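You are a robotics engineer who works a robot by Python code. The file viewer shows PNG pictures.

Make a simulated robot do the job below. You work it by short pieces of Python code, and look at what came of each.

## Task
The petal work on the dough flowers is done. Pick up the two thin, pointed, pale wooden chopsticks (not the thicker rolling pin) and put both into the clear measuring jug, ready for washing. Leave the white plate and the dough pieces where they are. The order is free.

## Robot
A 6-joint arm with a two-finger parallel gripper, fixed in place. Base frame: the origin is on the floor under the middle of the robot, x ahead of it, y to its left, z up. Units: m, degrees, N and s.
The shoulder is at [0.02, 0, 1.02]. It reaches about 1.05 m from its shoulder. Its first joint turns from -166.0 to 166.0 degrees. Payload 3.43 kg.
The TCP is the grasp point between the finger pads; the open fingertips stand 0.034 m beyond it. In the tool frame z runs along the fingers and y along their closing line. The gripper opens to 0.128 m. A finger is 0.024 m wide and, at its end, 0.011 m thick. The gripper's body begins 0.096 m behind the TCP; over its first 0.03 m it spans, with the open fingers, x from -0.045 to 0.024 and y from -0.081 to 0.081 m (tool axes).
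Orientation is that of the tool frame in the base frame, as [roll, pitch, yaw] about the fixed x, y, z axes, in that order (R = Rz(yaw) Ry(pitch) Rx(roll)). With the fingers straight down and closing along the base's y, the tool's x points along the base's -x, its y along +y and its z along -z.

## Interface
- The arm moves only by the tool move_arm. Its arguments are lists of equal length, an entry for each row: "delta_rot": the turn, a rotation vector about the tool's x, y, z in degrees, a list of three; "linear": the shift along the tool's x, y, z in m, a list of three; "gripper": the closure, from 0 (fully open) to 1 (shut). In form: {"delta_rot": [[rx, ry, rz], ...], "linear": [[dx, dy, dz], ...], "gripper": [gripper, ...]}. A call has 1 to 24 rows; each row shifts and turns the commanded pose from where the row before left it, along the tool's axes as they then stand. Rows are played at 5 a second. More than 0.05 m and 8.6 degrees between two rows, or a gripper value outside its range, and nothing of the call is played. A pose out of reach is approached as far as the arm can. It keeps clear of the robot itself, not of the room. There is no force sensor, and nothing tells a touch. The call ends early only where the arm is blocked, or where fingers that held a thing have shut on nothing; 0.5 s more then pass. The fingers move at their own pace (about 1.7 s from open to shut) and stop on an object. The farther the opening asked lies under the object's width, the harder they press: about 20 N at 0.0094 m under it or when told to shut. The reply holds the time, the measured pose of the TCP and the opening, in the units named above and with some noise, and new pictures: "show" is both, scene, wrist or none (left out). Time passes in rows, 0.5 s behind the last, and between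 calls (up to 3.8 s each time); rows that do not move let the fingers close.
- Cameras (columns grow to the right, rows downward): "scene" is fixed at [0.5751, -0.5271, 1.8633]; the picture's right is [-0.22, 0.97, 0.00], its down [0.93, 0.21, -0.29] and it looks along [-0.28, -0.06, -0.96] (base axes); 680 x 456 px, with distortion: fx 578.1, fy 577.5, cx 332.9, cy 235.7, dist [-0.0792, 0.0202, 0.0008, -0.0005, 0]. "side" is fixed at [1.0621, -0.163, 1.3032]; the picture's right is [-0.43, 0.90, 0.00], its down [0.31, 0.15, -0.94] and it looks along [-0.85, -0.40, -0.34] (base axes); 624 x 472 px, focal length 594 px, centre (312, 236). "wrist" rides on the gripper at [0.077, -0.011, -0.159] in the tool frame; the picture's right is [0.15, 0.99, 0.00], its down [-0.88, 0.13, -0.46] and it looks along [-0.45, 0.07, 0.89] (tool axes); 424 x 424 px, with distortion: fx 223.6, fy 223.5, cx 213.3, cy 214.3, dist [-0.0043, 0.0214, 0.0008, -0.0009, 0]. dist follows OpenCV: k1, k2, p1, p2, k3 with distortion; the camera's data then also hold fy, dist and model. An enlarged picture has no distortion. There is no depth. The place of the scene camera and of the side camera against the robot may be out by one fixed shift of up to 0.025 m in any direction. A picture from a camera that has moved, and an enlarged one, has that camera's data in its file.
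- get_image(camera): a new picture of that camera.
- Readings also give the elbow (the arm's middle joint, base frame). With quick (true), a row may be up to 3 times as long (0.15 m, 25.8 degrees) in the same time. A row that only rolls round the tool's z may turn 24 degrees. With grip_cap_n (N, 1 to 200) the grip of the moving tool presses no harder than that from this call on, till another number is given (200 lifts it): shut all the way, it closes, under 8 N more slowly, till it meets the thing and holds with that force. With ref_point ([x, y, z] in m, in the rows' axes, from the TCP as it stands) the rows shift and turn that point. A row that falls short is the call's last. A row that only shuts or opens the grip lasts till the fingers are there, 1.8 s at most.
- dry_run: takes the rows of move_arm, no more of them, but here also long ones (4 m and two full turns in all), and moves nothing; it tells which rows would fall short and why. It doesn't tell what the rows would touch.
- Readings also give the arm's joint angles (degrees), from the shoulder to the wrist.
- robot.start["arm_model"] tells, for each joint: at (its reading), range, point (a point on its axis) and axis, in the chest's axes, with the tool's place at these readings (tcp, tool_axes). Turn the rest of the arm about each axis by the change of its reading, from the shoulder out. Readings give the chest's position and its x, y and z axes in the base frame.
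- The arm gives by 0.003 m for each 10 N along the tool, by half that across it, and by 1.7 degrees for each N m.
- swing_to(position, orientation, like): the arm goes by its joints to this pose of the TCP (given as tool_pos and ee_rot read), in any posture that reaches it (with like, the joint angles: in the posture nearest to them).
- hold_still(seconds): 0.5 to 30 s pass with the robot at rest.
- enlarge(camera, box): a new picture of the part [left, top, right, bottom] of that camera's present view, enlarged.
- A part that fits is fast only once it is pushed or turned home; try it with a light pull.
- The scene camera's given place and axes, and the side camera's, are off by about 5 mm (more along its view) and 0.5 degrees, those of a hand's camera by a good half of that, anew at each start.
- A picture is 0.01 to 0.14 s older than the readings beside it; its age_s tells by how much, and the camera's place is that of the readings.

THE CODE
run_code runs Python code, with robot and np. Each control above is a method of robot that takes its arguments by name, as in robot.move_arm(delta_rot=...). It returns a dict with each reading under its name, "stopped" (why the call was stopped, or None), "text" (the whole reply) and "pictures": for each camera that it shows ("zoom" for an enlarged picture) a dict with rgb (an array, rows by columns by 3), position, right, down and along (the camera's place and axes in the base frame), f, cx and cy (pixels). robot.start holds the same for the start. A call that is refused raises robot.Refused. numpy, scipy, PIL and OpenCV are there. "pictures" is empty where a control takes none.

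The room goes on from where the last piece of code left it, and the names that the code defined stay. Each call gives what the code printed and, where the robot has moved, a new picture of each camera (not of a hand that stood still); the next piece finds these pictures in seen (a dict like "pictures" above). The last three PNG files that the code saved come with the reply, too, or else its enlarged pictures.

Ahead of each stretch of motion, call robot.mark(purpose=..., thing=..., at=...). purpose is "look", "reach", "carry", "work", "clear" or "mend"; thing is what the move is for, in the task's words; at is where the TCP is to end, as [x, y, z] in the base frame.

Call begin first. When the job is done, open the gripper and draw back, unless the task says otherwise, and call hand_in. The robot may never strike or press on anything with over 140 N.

Request:
begin()

```text
The code runs in /workdir/runs/start0.
time_s: 0.0
tool_pos: [0.2609, -0.3823, 1.1801]
ee_rot: [180.0, 0.0, 180.0]
opening: 0.128
joint angles: [57.7, 1.2, 0.0, 92.2, 0.0, 86.5, -57.7]
elbow: [0.0448, -0.0422, 1.4174]
chest position: [0.0008, -0.0002, 1.0186]
chest axes: [[1.0, 0.0, -0.0001], [0.0, 1.0, 0.0], [0.0001, 0.0, 1.0]]
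at 0 s; pictures: scene, wrist, side
```

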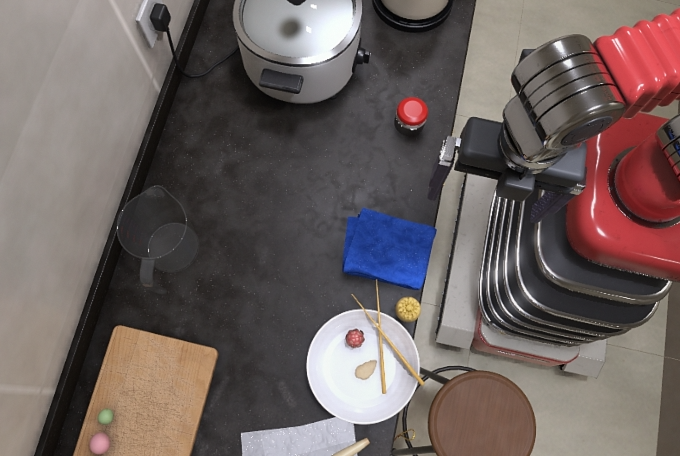

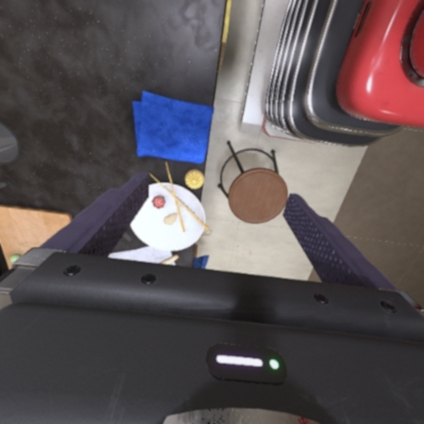

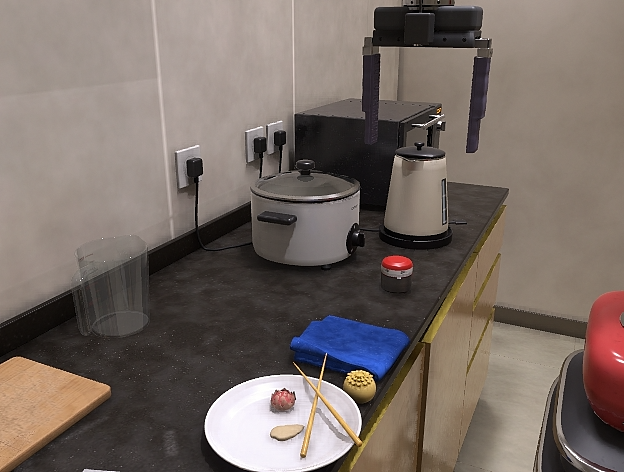

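```python
print(robot.start.keys())
print(robot.start['arm_model'])
print(robot.start['text'])
for k,v in robot.start['pictures'].items():
    print(k,{a:b for a,b in v.items() if a!='rgb'})
from PIL import Image
z1=robot.enlarge(camera='scene',box=[295,265,445,430])
z2=robot.enlarge(camera='side',box=[240,335,400,472])
z3=robot.enlarge(camera='wrist',box=[120,150,230,260])
for z in (z1,z2,z3):
    v=z['pictures']['zoom'];print({a:b for a,b in v.items() if a!='rgb'},v['rgb'].shape)
```

```text
dict_keys(['stopped', 'text', 'time_s', 'tool_pos', 'ee_rot', 'opening', 'joint angles', 'elbow', 'chest position', 'chest axes', 'pictures', 'arm_model'])
{'at': [57.73, 1.22, 0.0, 92.22, -0.01, 86.53, -57.72], 'range': [[-164.0, 164.0], [-84.0, 118.0], [0.0, 0.0], [2.0, 147.0], [-164.0, 164.0], [-115.0, 115.0], [-172.0, 172.0]], 'point': [[0.0199, 0.0, -0.1735], [0.0199, 0.0, 0.0015], [0.0212, -0.0021, 0.121], [0.0457, -0.041, 0.3989], [0.1155, -0.1515, 0.4312], [0.261, -0.382, 0.4149], [0.261, -0.382, 0.3449]], 'axis': [[0.0001, 0.0, -1.0], [0.8455, 0.5339, 0.0001], [0.0, 0.0, 0.0], [0.8455, 0.5339, 0.0001], [0.533, -0.844, -0.0599], [0.8455, 0.5339, 0.0], [0.0003, -0.0005, -1.0]], 'slides': [False, False, False, False, False, False, False], 'tcp': [0.2611, -0.3821, 0.1639], 'tool_axes': [[-1.0, 0.0002, -0.0003], [0.0002, 1.0, -0.0005], [0.0003, -0.0005, -1.0]]}
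time_s: 0.0
tool_pos: [0.2609, -0.3823, 1.1801]
ee_rot: [180.0, 0.0, 180.0]
opening: 0.128
joint angles: [57.7, 1.2, 0.0, 92.2, 0.0, 86.5, -57.7]
elbow: [0.0448, -0.0422, 1.4174]
chest position: [0.0008, -0.0002, 1.0186]
chest axes: [[1.0, 0.0, -0.0001], [0.0, 1.0, 0.0], [0.0001, 0.0, 1.0]]
scene {'position': array([ 0.5751, -0.5271,  1.8633]), 'right': array([-0.2222,  0.975 ,  0.    ]), 'down': array([ 0.9334,  0.2127, -0.2891]), 'along': array([-0.2819, -0.0642, -0.9573]), 'f': 578.1, 'cx': 332.9, 'cy': 235.7, 'fy': 577.5, 'dist': array([-0.0792,  0.0202,  0.0008, -0.0005,  0.    ]), 'model': 'radial', 'age_s': 0.061}
wrist {'position': array([ 0.1856, -0.3918,  1.3391]), 'right': array([-1.456e-01,  9.894e-01, -8.000e-04]), 'down': array([0.881 , 0.1301, 0.4548]), 'along': array([ 0.45  ,  0.0654, -0.8906]), 'f': 223.6, 'cx': 213.3, 'cy': 214.3, 'fy': 223.5, 'dist': array([-0.0043,  0.0214,  0.0008, -0.0009,  0.    ]), 'model': 'radial', 'age_s': 0.028}
side {'position': array([ 1.0621, -0.163 ,  1.3032]), 'right': array([-0.4286,  0.9035,  0.    ]), 'down': array([ 0.3059,  0.1451, -0.9409]), 'along': array([-0.8501, -0.4033, -0.3386]), 'f': 593.6, 'cx': 312.0, 'cy': 236.0, 'age_s': 0.051}
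{'position': array([ 0.5751, -0.5271,  1.8633]), 'right': array([-0.2222,  0.975 ,  0.    ]), 'down': array([ 0.9334,  0.2127, -0.2891]), 'along': array([-0.2819, -0.0642, -0.9573]), 'f': 1573.5, 'cx': 237.5, 'cy': -79.9, 'age_s': 0.061} (455, 680, 3)
{'position': array([ 1.0621, -0.163 ,  1.3032]), 'right': array([-0.4286,  0.9035,  0.    ]), 'down': array([ 0.3059,  0.1451, -0.9409]), 'along': array([-0.8501, -0.4033, -0.3386]), 'f': 2045.0, 'cx': 284.4, 'cy': -341.1, 'age_s': 0.051} (472, 624, 3)
{'position': array([ 0.1856, -0.3918,  1.3391]), 'right': array([-1.456e-01,  9.894e-01, -8.000e-04]), 'down': array([0.881 , 0.1301, 0.4548]), 'along': array([ 0.45  ,  0.0654, -0.8906]), 'f': 861.0, 'cx': 359.2, 'cy': 248.0, 'age_s': 0.028} (424, 424, 3)
at 0 s; pictures: 002_zoom.png, 003_zoom.png, 004_zoom.png
```

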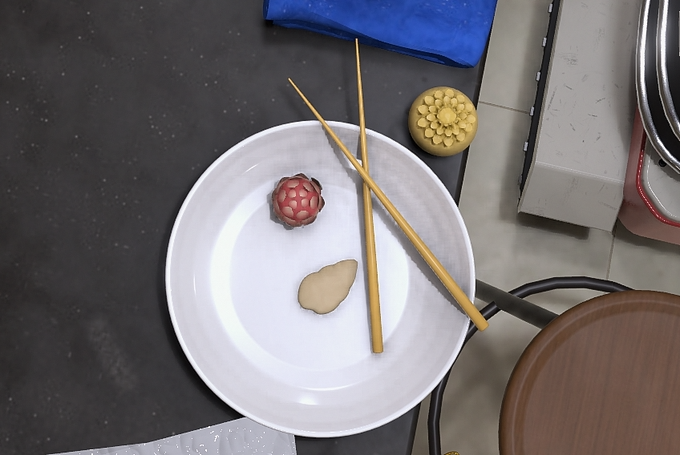

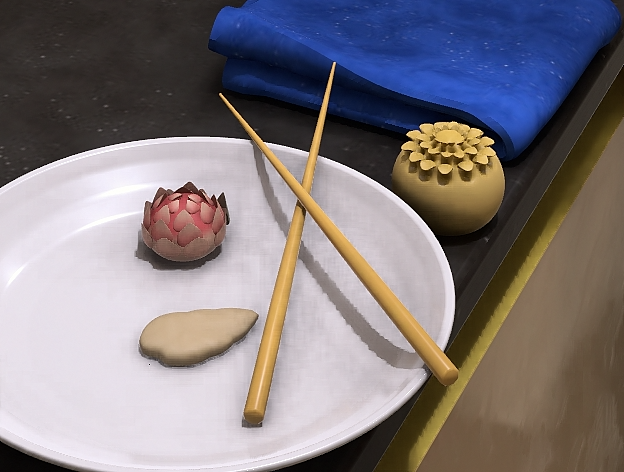

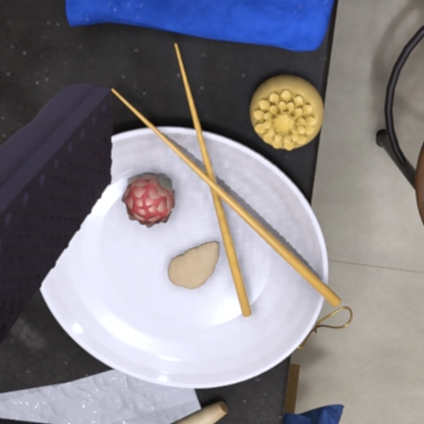

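```python
import cv2
from scipy.spatial.transform import Rotation as Ro
np.set_printoptions(precision=4,suppress=True)
def ray(c,u,v):
    if 'dist' in c:
        K=np.array([[c['f'],0,c['cx']],[0,c.get('fy',c['f']),c['cy']],[0,0,1]])
        x,y=cv2.undistortPoints(np.array([[[u,v]]],float),K,np.array(c['dist'])).ravel()
    else:
        x=(u-c['cx'])/c['f'];y=(v-c['cy'])/c['f']
    d=x*np.array(c['right'])+y*np.array(c['down'])+np.array(c['along'])
    return np.array(c['position'],float),d/np.linalg.norm(d)
def proj(c,P):
    P=np.atleast_2d(P)-np.array(c['position'])
    q=np.stack([P@c['right'],P@c['down'],P@c['along']],1)
    if 'dist' in c:
        K=np.array([[c['f'],0,c['cx']],[0,c.get('fy',c['f']),c['cy']],[0,0,1]])
        return cv2.projectPoints(q,np.zeros(3),np.zeros(3),K,np.array(c['dist']))[0].reshape(-1,2)
    return np.stack([c['cx']+c['f']*q[:,0]/q[:,2],c['cy']+c['f']*q[:,1]/q[:,2]],1)
def tri(rs):
    A=np.zeros((3,3));b=np.zeros(3)
    for o,d in rs:
        M=np.eye(3)-np.outer(d,d);A+=M;b+=M@o
    p=np.linalg.solve(A,b)
    return p,[round(float(np.linalg.norm(np.cross(p-o,d))),4) for o,d in rs]
def onz(r,z):
    o,d=r;return o+d*(z-o[2])/d[2]
Z1,Z2,Z3=[z['pictures']['zoom'] for z in (z1,z2,z3)]
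pts={'A_tip':[(289.5,79),(221,94),(112,90)],'A_butt':[(483,326),(449,377),(337,302)],'B_tip':[(357,39),(334.5,62.5),(176,44)],'B_butt':[(377.5,351),(253.5,416),(247,315)],
'yellowtop':[(447,116),(449,136),(284,123)],'leaf_tip':[(356.5,261),(258,315),(219,242)]}
for k,v in pts.items():
    rs=[ray(c,*p) for c,p in zip((Z1,Z2,Z3),v)]
    print(k,'sc+side',tri(rs[:2]),'all',tri(rs), 'w+side',tri(rs[1:]))
j1=robot.enlarge(camera='scene',box=[100,175,220,295])['pictures']['zoom']
j2=robot.enlarge(camera='side',box=[50,225,180,345])['pictures']['zoom']
j3=robot.enlarge(camera='scene',box=[420,100,600,240])['pictures']['zoom']
```

```text
A_tip sc+side (array([ 0.364 , -0.5326,  0.8129]), [0.0066, 0.0066]) all (array([ 0.3646, -0.5294,  0.8123]), [0.0093, 0.0045, 0.0062]) w+side (array([ 0.3637, -0.5238,  0.8154]), [0.0015, 0.0015])
A_butt sc+side (array([ 0.4944, -0.3749,  0.8106]), [0.0073, 0.0073]) all (array([ 0.4959, -0.3705,  0.8129]), [0.0113, 0.0038, 0.008]) w+side (array([ 0.4954, -0.3647,  0.8156]), [0.0021, 0.0021])
B_tip sc+side (array([ 0.3284, -0.4935,  0.8195]), [0.0068, 0.0068]) all (array([ 0.3283, -0.4902,  0.8185]), [0.0097, 0.0044, 0.0066]) w+side (array([ 0.3273, -0.4848,  0.8217]), [0.0018, 0.0018])
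B_butt sc+side (array([ 0.5241, -0.4379,  0.7934]), [0.0067, 0.0067]) all (array([ 0.5262, -0.4334,  0.7962]), [0.0106, 0.0037, 0.0077]) w+side (array([ 0.5259, -0.4275,  0.799 ]), [0.002, 0.002])
yellowtop sc+side (array([ 0.3671, -0.4241,  0.8229]), [0.0072, 0.0072]) all (array([ 0.3671, -0.4204,  0.8225]), [0.0106, 0.0044, 0.0071]) w+side (array([ 0.3659, -0.415 ,  0.8255]), [0.0019, 0.0019])
leaf_tip sc+side (array([ 0.4702, -0.4627,  0.7917]), [0.0069, 0.0069]) all (array([ 0.4715, -0.4585,  0.7928]), [0.0105, 0.004, 0.0076]) w+side (array([ 0.4707, -0.4526,  0.7957]), [0.0021, 0.0021])
at 0 s; pictures: 005_zoom.png, 006_zoom.png, 007_zoom.png
```

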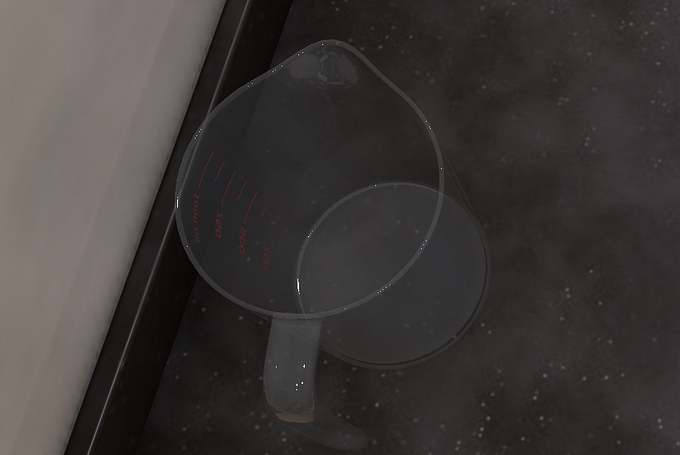

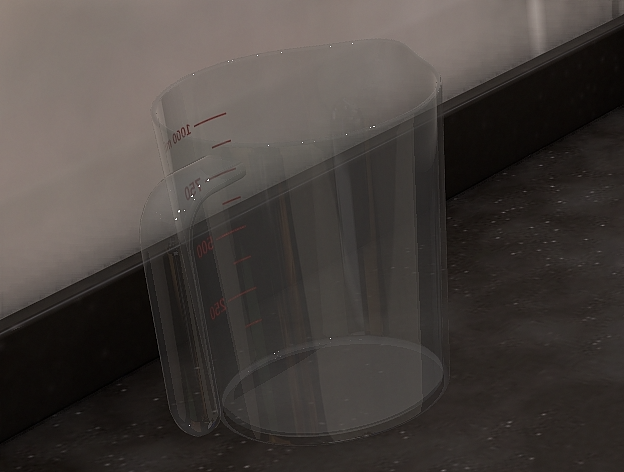

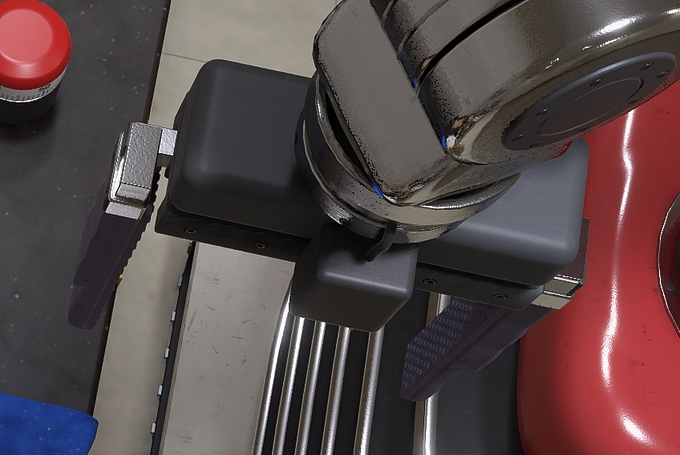

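```python
f1=robot.enlarge(camera='side',box=[350,30,510,165])['pictures']['zoom']
tp=np.array(robot.start['tool_pos'])
def fingerpts(tp,R,op):
    out=[]
    for s in (-1,1):
        for dy in (0,0.011):
            for dx in (-0.012,0.012):
                out.append(tp+R@np.array([dx,s*(op/2+dy),0.034]))
    return np.array(out)
R0=Ro.from_euler('xyz',robot.start['ee_rot'],degrees=True).as_matrix()
def draw(c,P,name,sc=2,cols=None,r=2):
    im=cv2.resize(np.ascontiguousarray(c['rgb']),None,fx=sc,fy=sc,interpolation=cv2.INTER_CUBIC)
    if len(P):
      for i,(u,v) in enumerate(proj(c,P)):
        if abs(u)<1e4 and abs(v)<1e4: cv2.circle(im,(int(round((u+.5)*sc-.5)),int(round((v+.5)*sc-.5))),r,(0,255,0) if cols is None else cols[i],-1)
    Image.fromarray(im).save(name)
F=fingerpts(tp,R0,0.128)
draw(f1,F,'a.png');draw(j3,F,'b.png');draw(robot.start['pictures']['wrist'],F,'c.png')
```

```text
at 0 s; pictures: a.png, b.png, c.png
```

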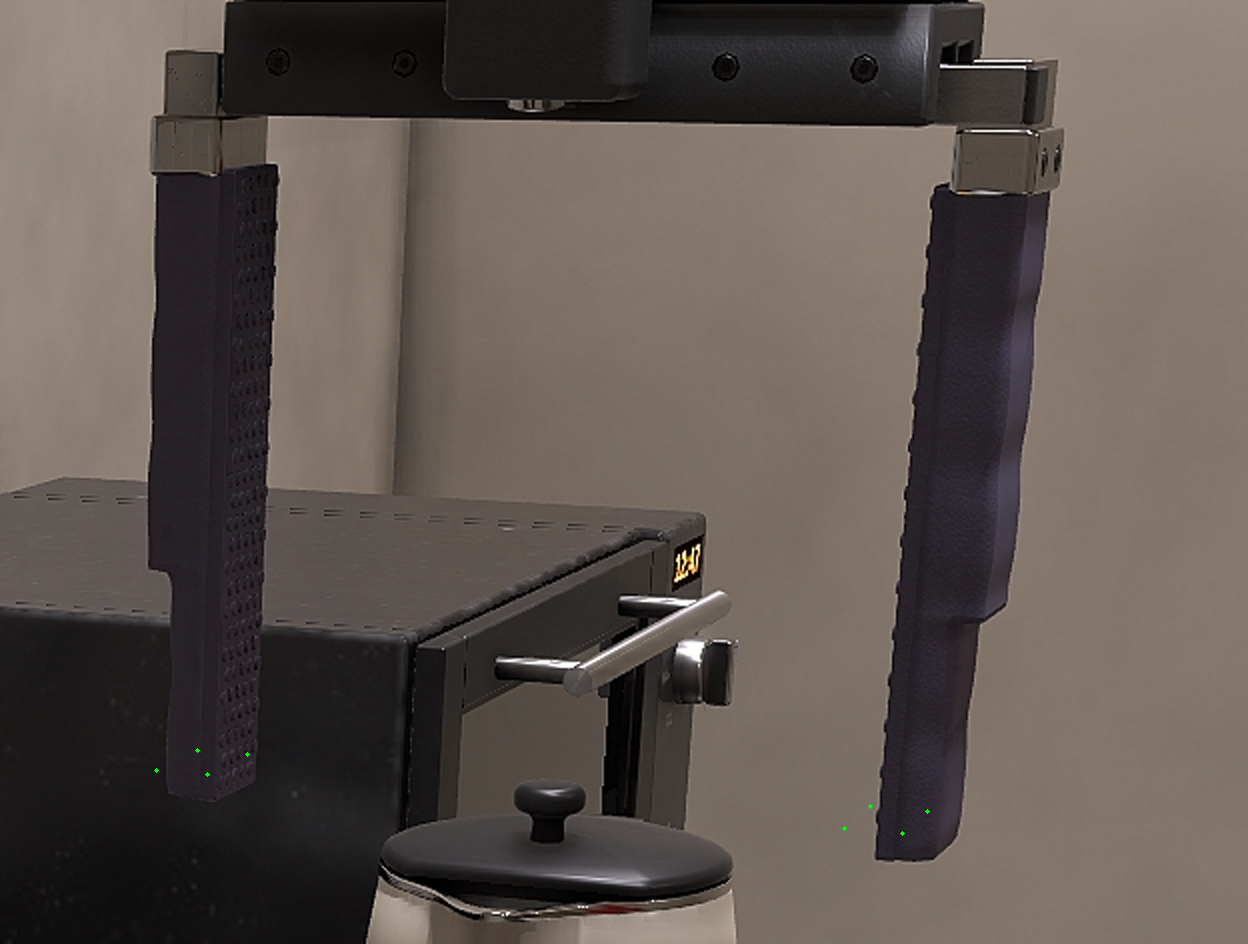

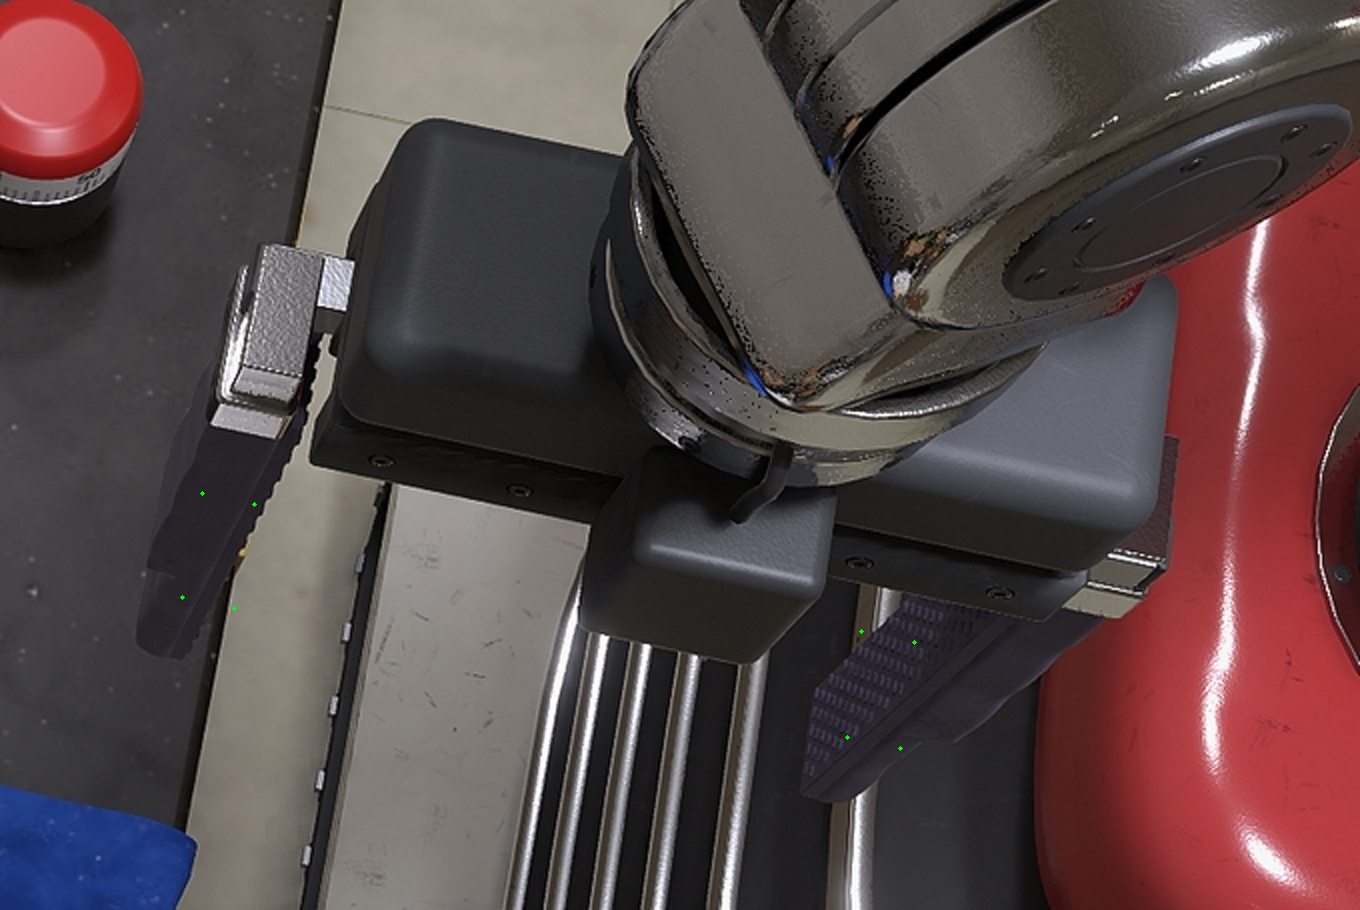

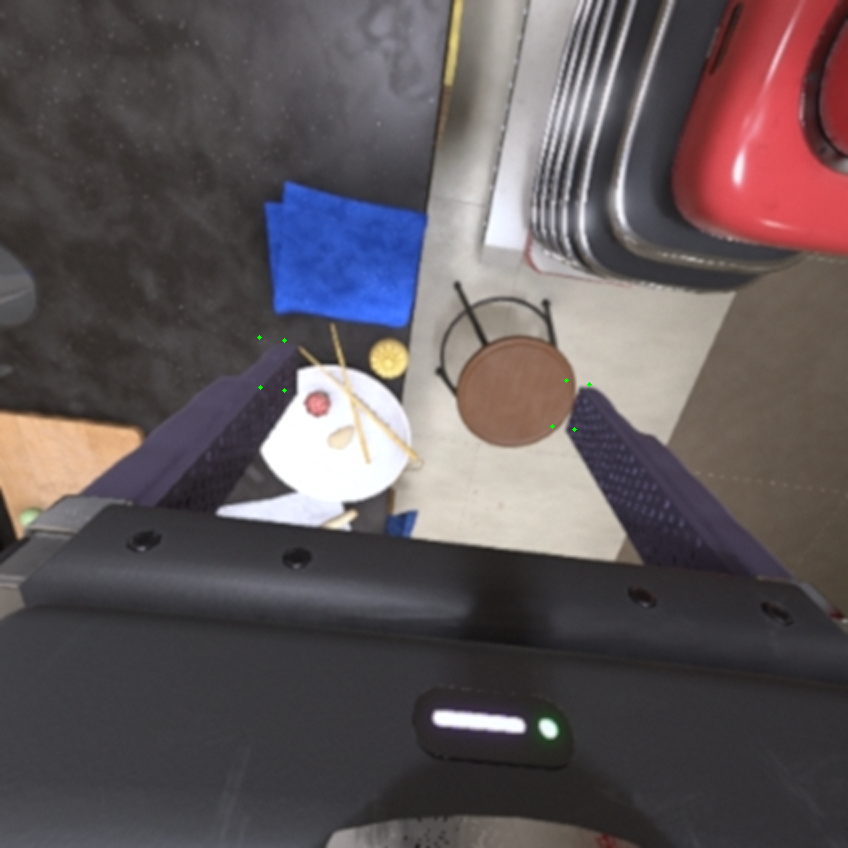

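```python
w1=robot.enlarge(camera='wrist',box=[100,150,180,230])['pictures']['zoom']
w2=robot.enlarge(camera='wrist',box=[260,170,340,250])['pictures']['zoom']
w3=robot.enlarge(camera='wrist',box=[0,80,220,300])['pictures']['zoom']
draw(w1,F,'a.png');draw(w2,F,'b.png');draw(w3,[],'c.png')
```

```text
at 0 s; pictures: a.png, b.png, c.png
```

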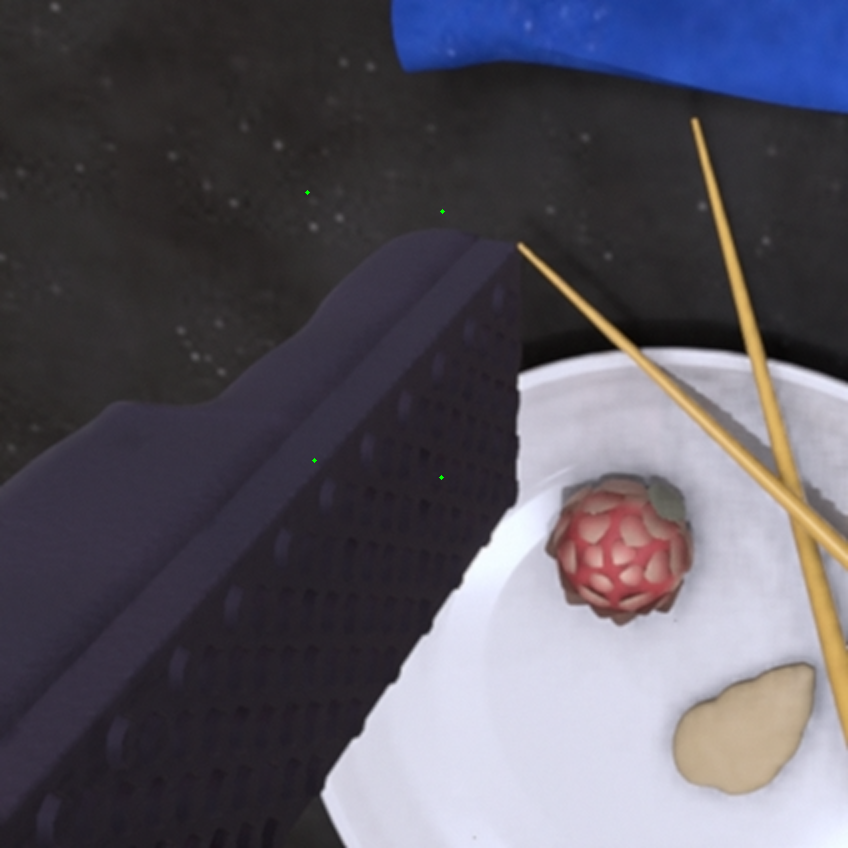

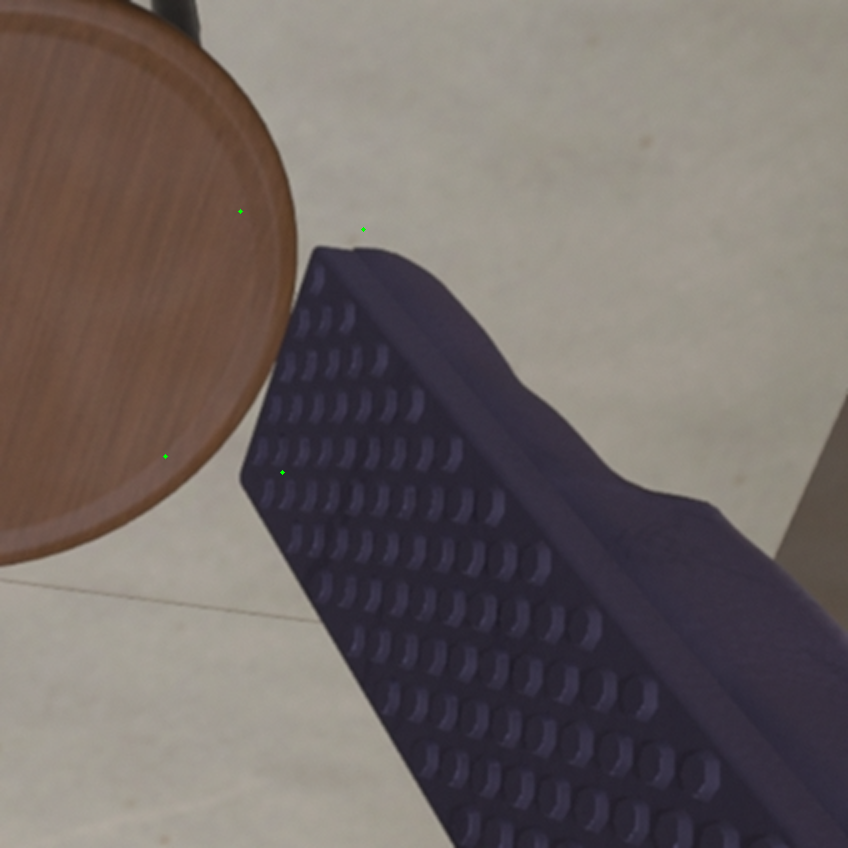

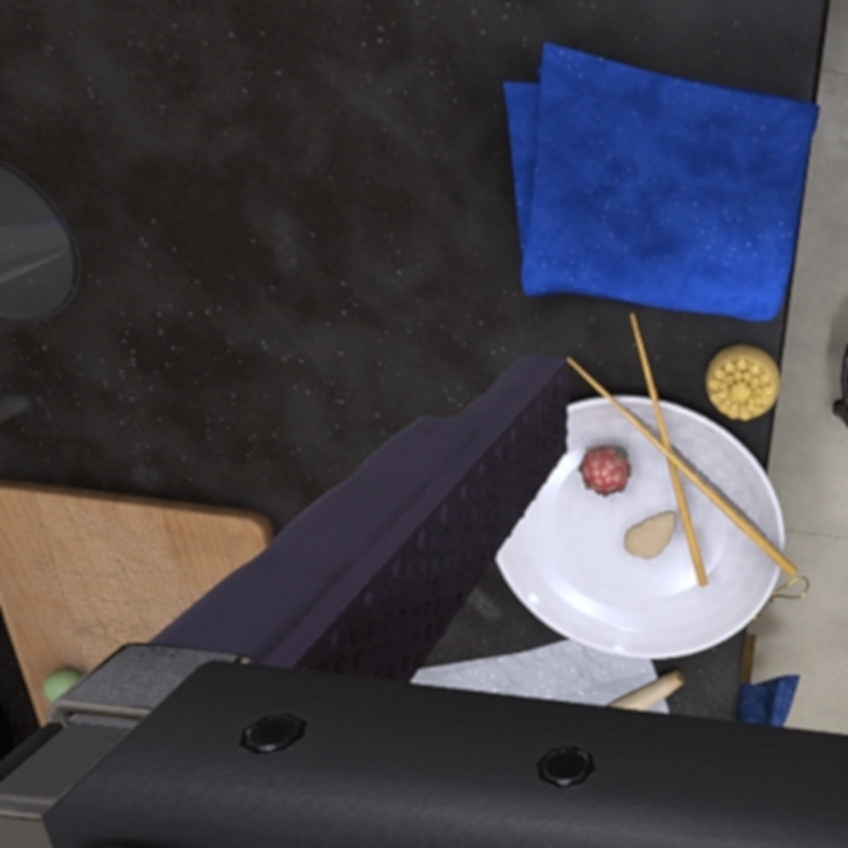

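```python
s1=robot.enlarge(camera='scene',box=[300,80,460,300])['pictures']['zoom']
s2=robot.enlarge(camera='side',box=[270,245,440,385])['pictures']['zoom']
s3=robot.enlarge(camera='scene',box=[60,300,380,456])['pictures']['zoom']
draw(s1,[],'a.png');draw(s2,[],'b.png');draw(s3,[],'c.png')
```

```text
at 0 s; pictures: a.png, b.png, c.png
```

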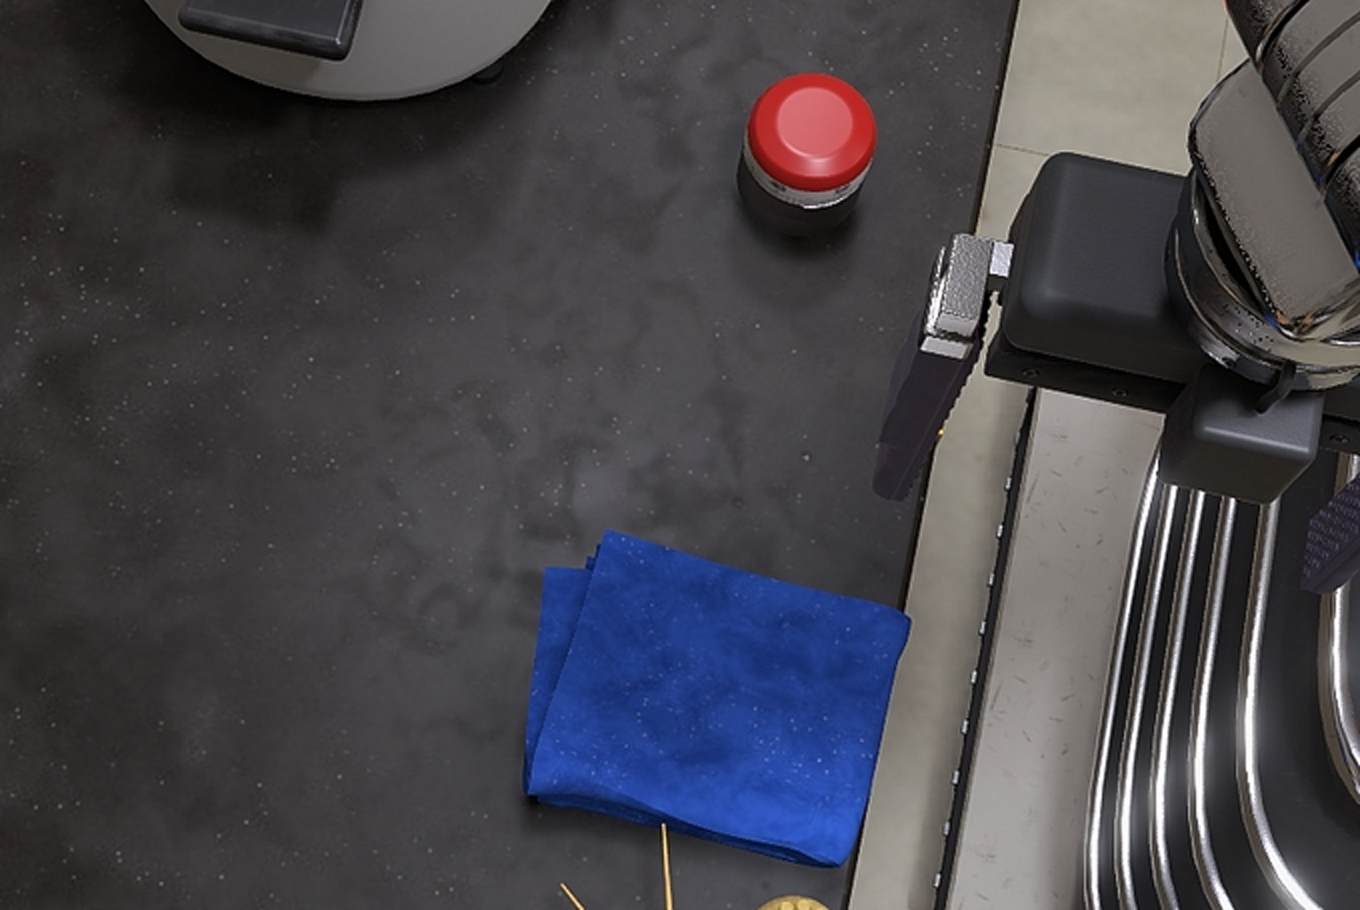

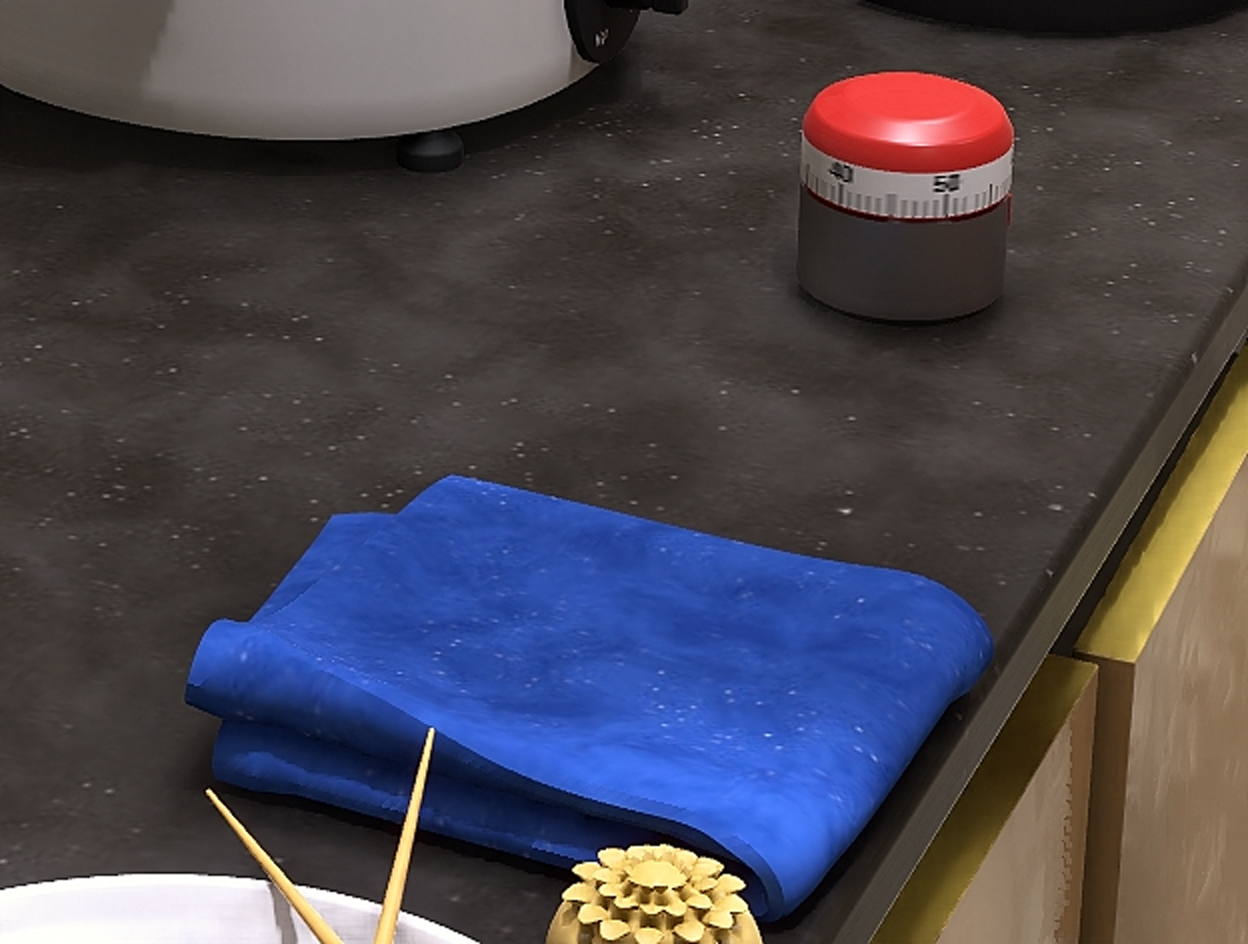

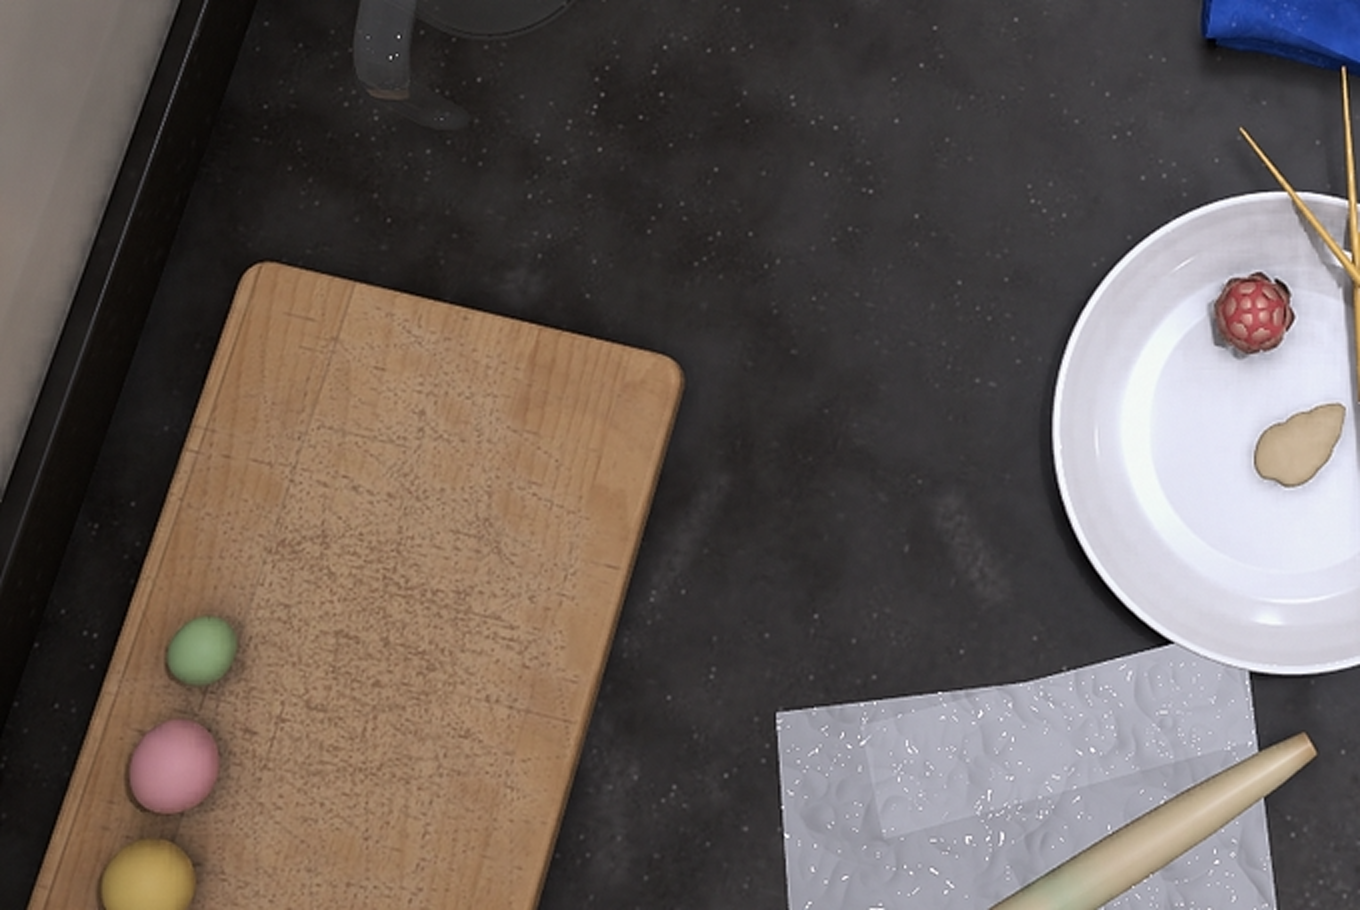

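```python
from scipy.optimize import least_squares
def h(u,v): return ((u+.5)/2-.5,(v+.5)/2-.5)
def tag(c,name,R=None,tp=None):
    c['name']=name
    if name=='wrist': c['R']=R
    return c
for c in (Z1,j1,j3,s1,s3,robot.start['pictures']['scene']): tag(c,'scene')
for c in (Z2,j2,f1,s2,robot.start['pictures']['side']): tag(c,'side')
for c in (Z3,w1,w2,w3,robot.start['pictures']['wrist']): tag(c,'wrist',R0)
obs={}
for k,v in pts.items(): obs[k]=[(c,p,1.0 if 'tip' in k else 2.0) for c,p in zip((Z1,Z2,Z3),v)]
obs['A_tip']+= [(w1,h(519,244),1),(s2,h(208,791),1),(s1,h(561,884),1)]
obs['B_tip']+= [(w1,h(695,119),1),(s2,h(432,729),1),(s1,h(663.5,825),1)]
obs['tw1']=[(s1,h(607,530),1.5),(s2,h(451,475),2),(w3,h(545,42),1)]
obs['tw2']=[(s1,h(545,567),1.5),(s2,h(332,515),2),(w3,h(504,81),1)]
obs['timer']=[(s1,h(815,122),1.5),(s2,h(909,96),2)]
obs['speck']=[(s1,h(806,457),1),(s2,h(845,511),1)]
obs['green']=[(s3,h(202,650),1),(w3,h(66,688),2)]
obs['pin']=[(s3,h(1310,745),1.5),(w3,h(680,679),1.5)]
# robot points: (cam, px, sigma, tp, R, sign x, sign y, opening)
robs=[(f1,h(215,801),1.5,tp,R0,-1,-1,.128),(f1,h(255,781),1.5,tp,R0,1,-1,.128),(f1,h(876,859),1.5,tp,R0,-1,1,.128),
(j3,h(183,658),2,tp,R0,-1,-1,.128),(j3,h(801,795),2,tp,R0,-1,1,.128),(j3,h(815,692),2,tp,R0,1,1,.128),
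(w1,h(519,241),1.5,tp,R0,1,-1,.128),(w1,h(517,503),1.5,tp,R0,-1,-1,.128),(w2,h(316,246),1.5,tp,R0,1,1,.128),(w2,h(240,478),1.5,tp,R0,-1,1,.128)]
def fix(c,x):
    c2=dict(c)
    if c['name']=='scene': dp=x[0:3]+x[3:6];dr=x[6:9]
    elif c['name']=='side': dp=x[0:3]+x[9:12];dr=x[12:15]
    else: dp=c['R']@x[15:18];dr=c['R']@x[18:21]
    M=Ro.from_rotvec(dr).as_matrix()
    c2['position']=np.array(c['position'])+dp
    for a in('right','down','along'): c2[a]=M@np.array(c[a])
    return c2
d2r=np.pi/180
sig=np.array([.012]*3+[.004]*3+[.4*d2r]*3+[.004]*3+[.4*d2r]*3+[.0025]*3+[.25*d2r]*3+[.0007,.0007,.0007])
def solve():
    keys=list(obs)
    P0=np.concatenate([tri([ray(c,*p) for c,p,s in obs[k]])[0] for k in keys])
    def res(x):
        r=[x[:24]/sig]
        for i,k in enumerate(keys):
            P=x[24+3*i:27+3*i]
            for c,p,s in obs[k]: r.append((proj(fix(c,x),P)[0]-p)/s)
        for c,p,s,t,R,sx,sy,op in robs:
            P=t+R@np.array([sx*(.0118+x[21]),sy*(op/2+.0005+x[22]),.034+x[23]])
            r.append((proj(fix(c,x),P)[0]-p)/s)
        return np.concatenate(r)
    s=least_squares(res,np.r_[np.zeros(24),P0],x_scale=0.01)
    C=np.sqrt(np.diag(np.linalg.inv(s.jac.T@s.jac)))
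    print('cost',2*s.cost,len(s.fun)-len(s.x));print((s.x[:24]/sig).round(1));print(s.x[:24])
    PP={k:s.x[24+3*i:27+3*i] for i,k in enumerate(keys)}
    for i,k in enumerate(keys): print(k,PP[k],C[24+3*i:27+3*i])
    print(s.fun[24:].round(1))
    return s.x[:24],PP
X,PP=solve()
print(np.linalg.norm(PP['A_tip']-PP['A_butt']),np.linalg.norm(PP['B_tip']-PP['B_butt']))
```

```text
cost 23.6561983526583 60
[-1.1 -0.2  0.4  0.3  0.9  0.4  1.3 -0.2  0.5 -0.7 -0.9 -0.3  0.1 -0.2
  0.4  0.8 -2.4 -0.5  1.1  0.2  0.2 -0.   0.5  0.2]
[-0.0134 -0.0023  0.0044  0.0012  0.0034  0.0017  0.0089 -0.0016  0.0034
 -0.0027 -0.0037 -0.0012  0.0006 -0.0012  0.003   0.0019 -0.0059 -0.0013
  0.0048  0.001   0.001  -0.      0.0004  0.0001]
A_tip [ 0.3578 -0.5291  0.8238] [0.0012 0.0014 0.0026]
A_butt [ 0.4875 -0.3718  0.8239] [0.0018 0.0012 0.0027]
B_tip [ 0.3222 -0.4904  0.8302] [0.0011 0.0012 0.0025]
B_butt [ 0.5175 -0.4338  0.8074] [0.0019 0.0013 0.0028]
yellowtop [ 0.3605 -0.4214  0.8341] [0.0014 0.0011 0.0026]
leaf_tip [ 0.4636 -0.4586  0.8045] [0.0016 0.0012 0.0027]
tw1 [ 0.1871 -0.5455  0.8189] [0.0016 0.0017 0.0032]
tw2 [ 0.2093 -0.5696  0.8122] [0.0015 0.0018 0.0032]
timer [-0.023  -0.491   0.8583] [0.0037 0.0018 0.004 ]
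speck [ 0.1203 -0.4594  0.796 ] [0.0023 0.0014 0.0036]
green [ 0.6696 -0.9013  0.8225] [0.0032 0.0041 0.0054]
pin [ 0.6029 -0.4445  0.8095] [0.0025 0.0017 0.005 ]
[-0.7 -0.4 -0.7 -0.2  0.  -0.8  0.4  0.5  0.5  0.   0.5  0.5  0.2  0.3
 -0.1 -0.1 -0.1 -0.3 -0.4 -0.2  0.1 -0.1 -0.3 -0.3 -0.   0.4  0.3  0.3
  0.3  0.1 -0.   0.4 -0.  -0.1  0.1 -0.3  0.  -0.1 -0.   0.  -0.   0.
  0.2 -0.   0.   0.  -0.3  0.  -0.3 -0.1  0.3  0.  -0.1  0.1  0.1 -0.1
  0.1  0.1 -0.1  0.1  0.2 -0.  -0.2  0.   0.1 -0.  -0.1  0.   0.   0.1
 -0.2 -0.1  0.   0.  -0.1 -0.   0.2 -0.   0.2 -0.2 -0.6  0.2  0.4  0.6
 -0.2 -0.1 -0.1 -0.4  0.2  0.9 -0.5 -0.9  0.2 -0.8  0.   0.7]
0.20379785886000762 0.20467703824205
at 0 s; pictures: none, as the robot has not moved
```

```python
def fitcircle(ob,x0):
    rs=[ray(fix(c,X),*p) for c,ps in ob for p in ps]
    f=lambda x:[np.linalg.norm(onz(r,x[2])[:2]-x[:2])-x[3] for r in rs]
    s=least_squares(f,x0);print(s.x,np.abs(s.fun).max());return s.x
def circ(c,n=40): a=np.linspace(0,2*np.pi,n,endpoint=False);return np.stack([c[0]+c[3]*np.cos(a),c[1]+c[3]*np.sin(a),np.full(n,c[2])],1)
o_plate=[(Z1,[(165.5,270),(320,121),(475,275),(325,437),(200,177),(240,413),(440,181),(440,382)]),(Z2,[(195,137),(455,295),(0,187),(380,178),(400,417),(100,148)]),(Z3,[(172,126),(328,280),(200,388),(43,295)])]
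plate=fitcircle(o_plate,[.47,-.48,.82,.11])
o_rim=[(j1,[(176,205),(187,247),(240,304),(300,318),(346,309),(390,285),(427,241),(443,185),(197,132)]),(j2,[(152,108),(193,74),(230,61),(268,146),(302,142),(346,134),(374,127),(420,108)])]
rim=fitcircle(o_rim,[.35,-.87,.94,.055])
o_base=[(j1,[(298,285),(400,182),(488,265),(390,367),(457,337),(330,212)]),(j2,[(221,412),(445,378),(330,338),(320,439),(275,353)])]
base=fitcircle(o_base,[.35,-.87,.80,.05])
Pd=np.r_[circ(rim),circ(base)]
draw(fix(j1,X),Pd,'a.png');draw(fix(j2,X),Pd,'b.png')
s4=tag(robot.enlarge(camera='side',box=[280,345,380,465])['pictures']['zoom'],'side')
draw(fix(s4,X),np.r_[circ(plate,80),[PP[k] for k in pts]],'c.png')
```

```text
[ 0.4785 -0.4807  0.8205  0.1015] 0.0031131430983683678
[ 0.3427 -0.8834  0.9428  0.0593] 0.0009958076297470198
[ 0.343  -0.8829  0.8012  0.0488] 0.0008446967426415236
at 0 s; pictures: a.png, b.png, c.png
```

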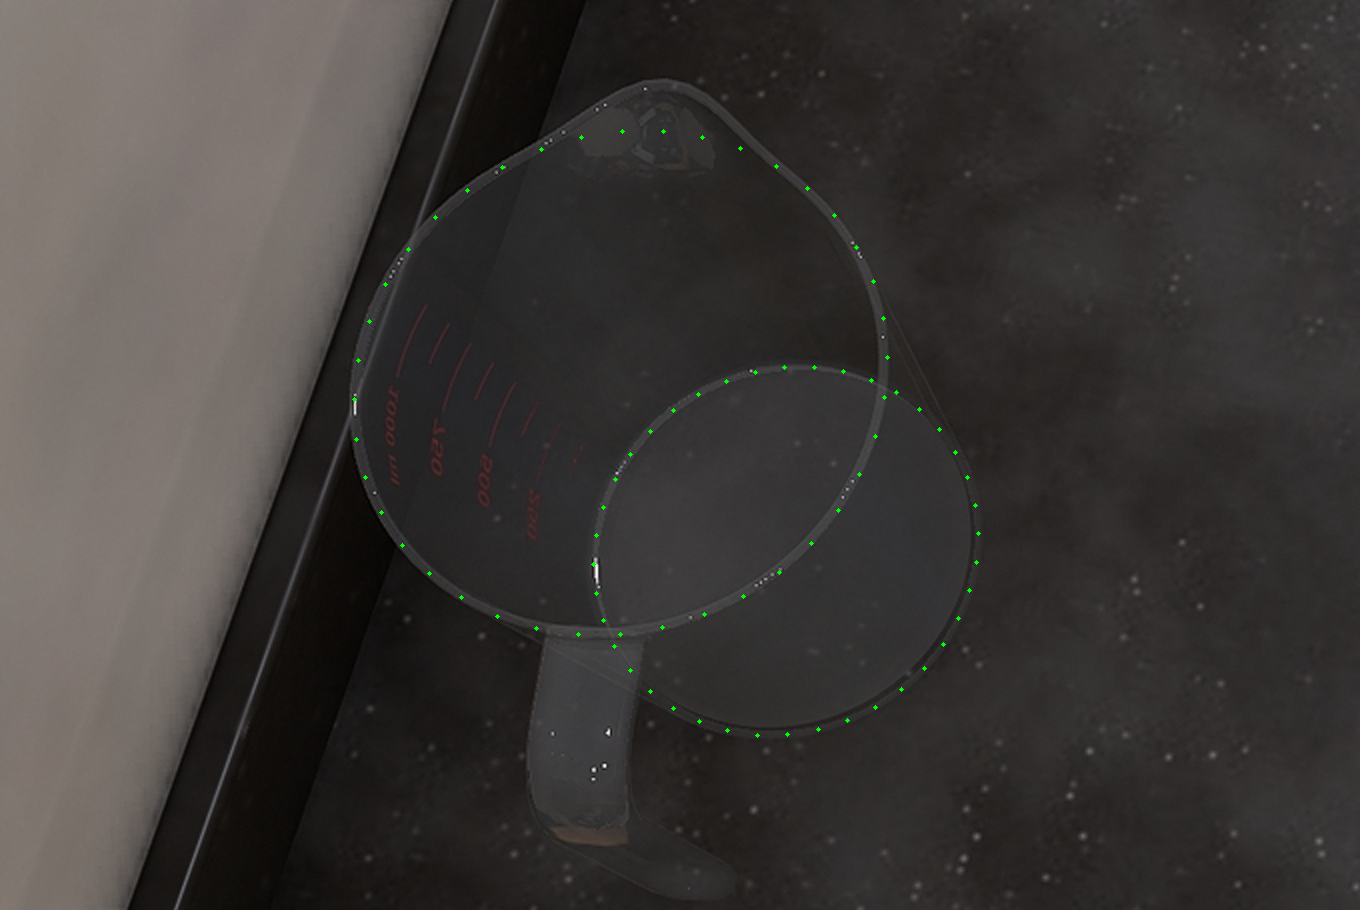

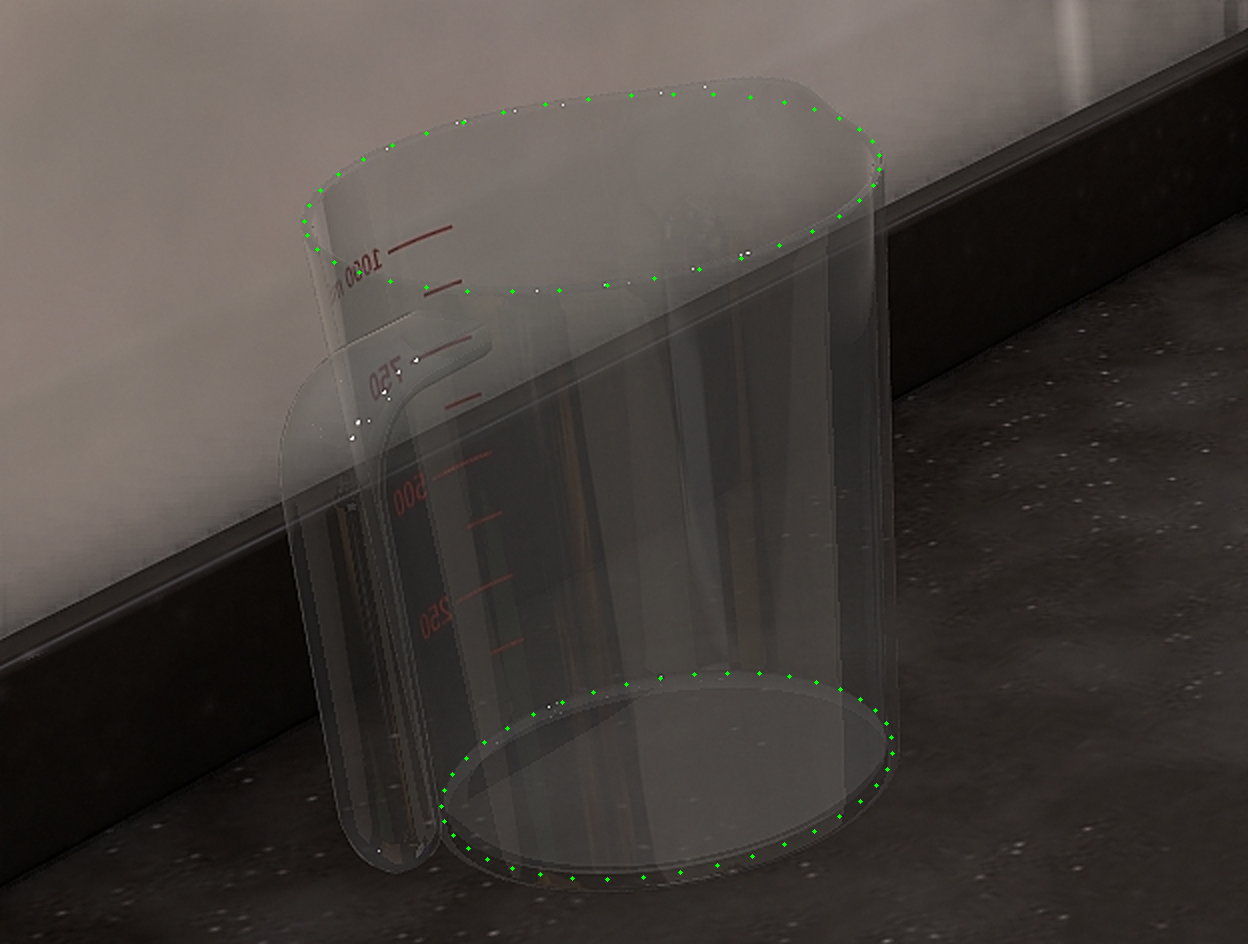

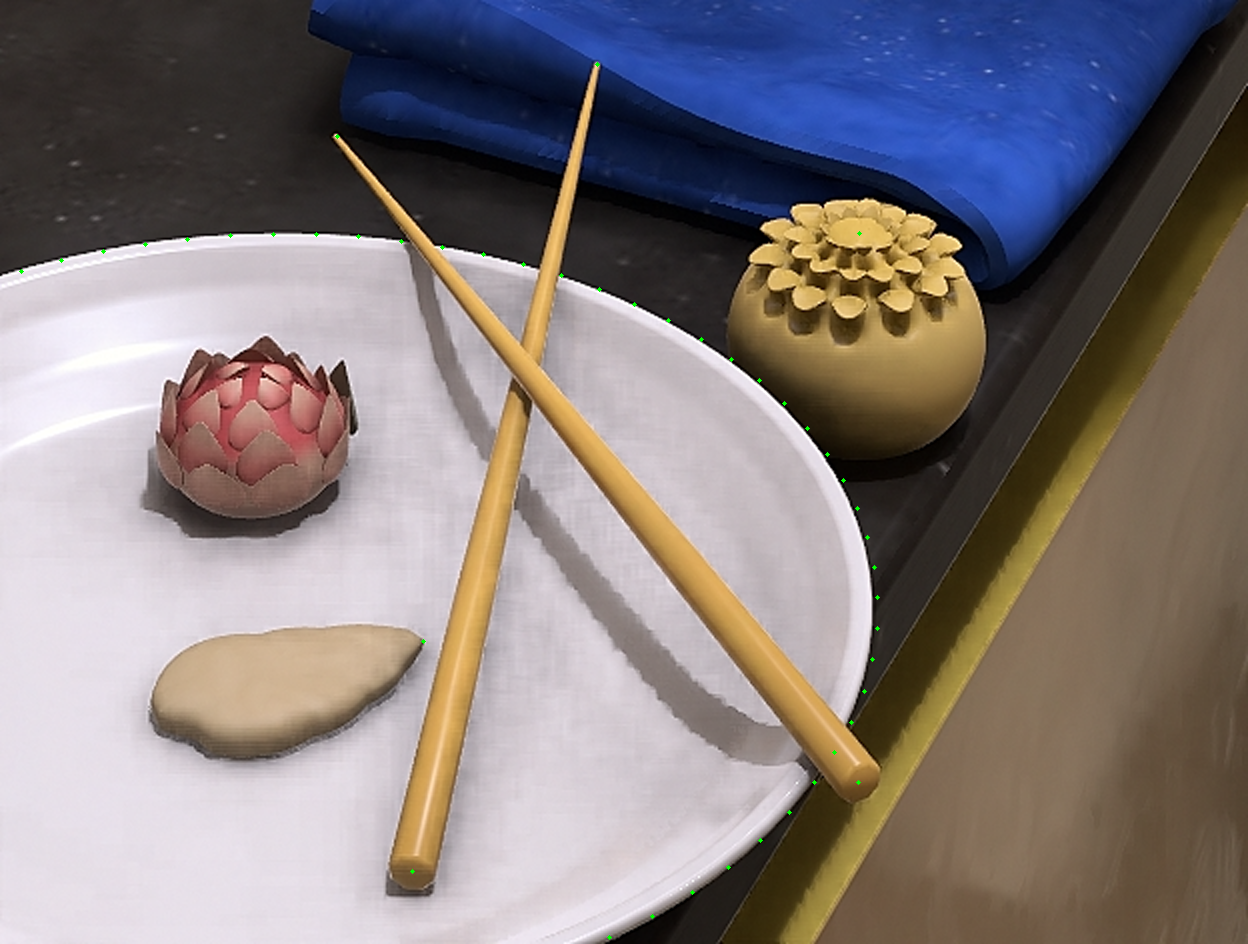

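```python
s5=tag(robot.enlarge(camera='scene',box=[335,300,435,400])['pictures']['zoom'],'scene')
w4=tag(robot.enlarge(camera='wrist',box=[145,168,216,239])['pictures']['zoom'],'wrist',R0)
draw(s5,[],'a.png');draw(w4,[],'b.png')
sc=fix(robot.start['pictures']['scene'],X);sd=fix(robot.start['pictures']['side'],X)
print('upstand foot',onz(ray(fix(j1,X),*h(585,0)),.798),onz(ray(fix(j1,X),*h(275,880)),.798))
print('cooker knob',tri([ray(sc,296,-1),ray(sd,305,164)]))
print('redflower',tri([ray(fix(Z1,X),298,200),ray(fix(Z2,X),184,222)]))
```

```text
upstand foot [ 0.2097 -0.9816  0.798 ] [ 0.4537 -0.982   0.798 ]
cooker knob (array([-0.1068, -0.7395,  1.0103]), [0.0021, 0.0021])
redflower (array([ 0.4345, -0.5057,  0.8137]), [0.0004, 0.0004])
at 0 s; pictures: a.png, b.png
```

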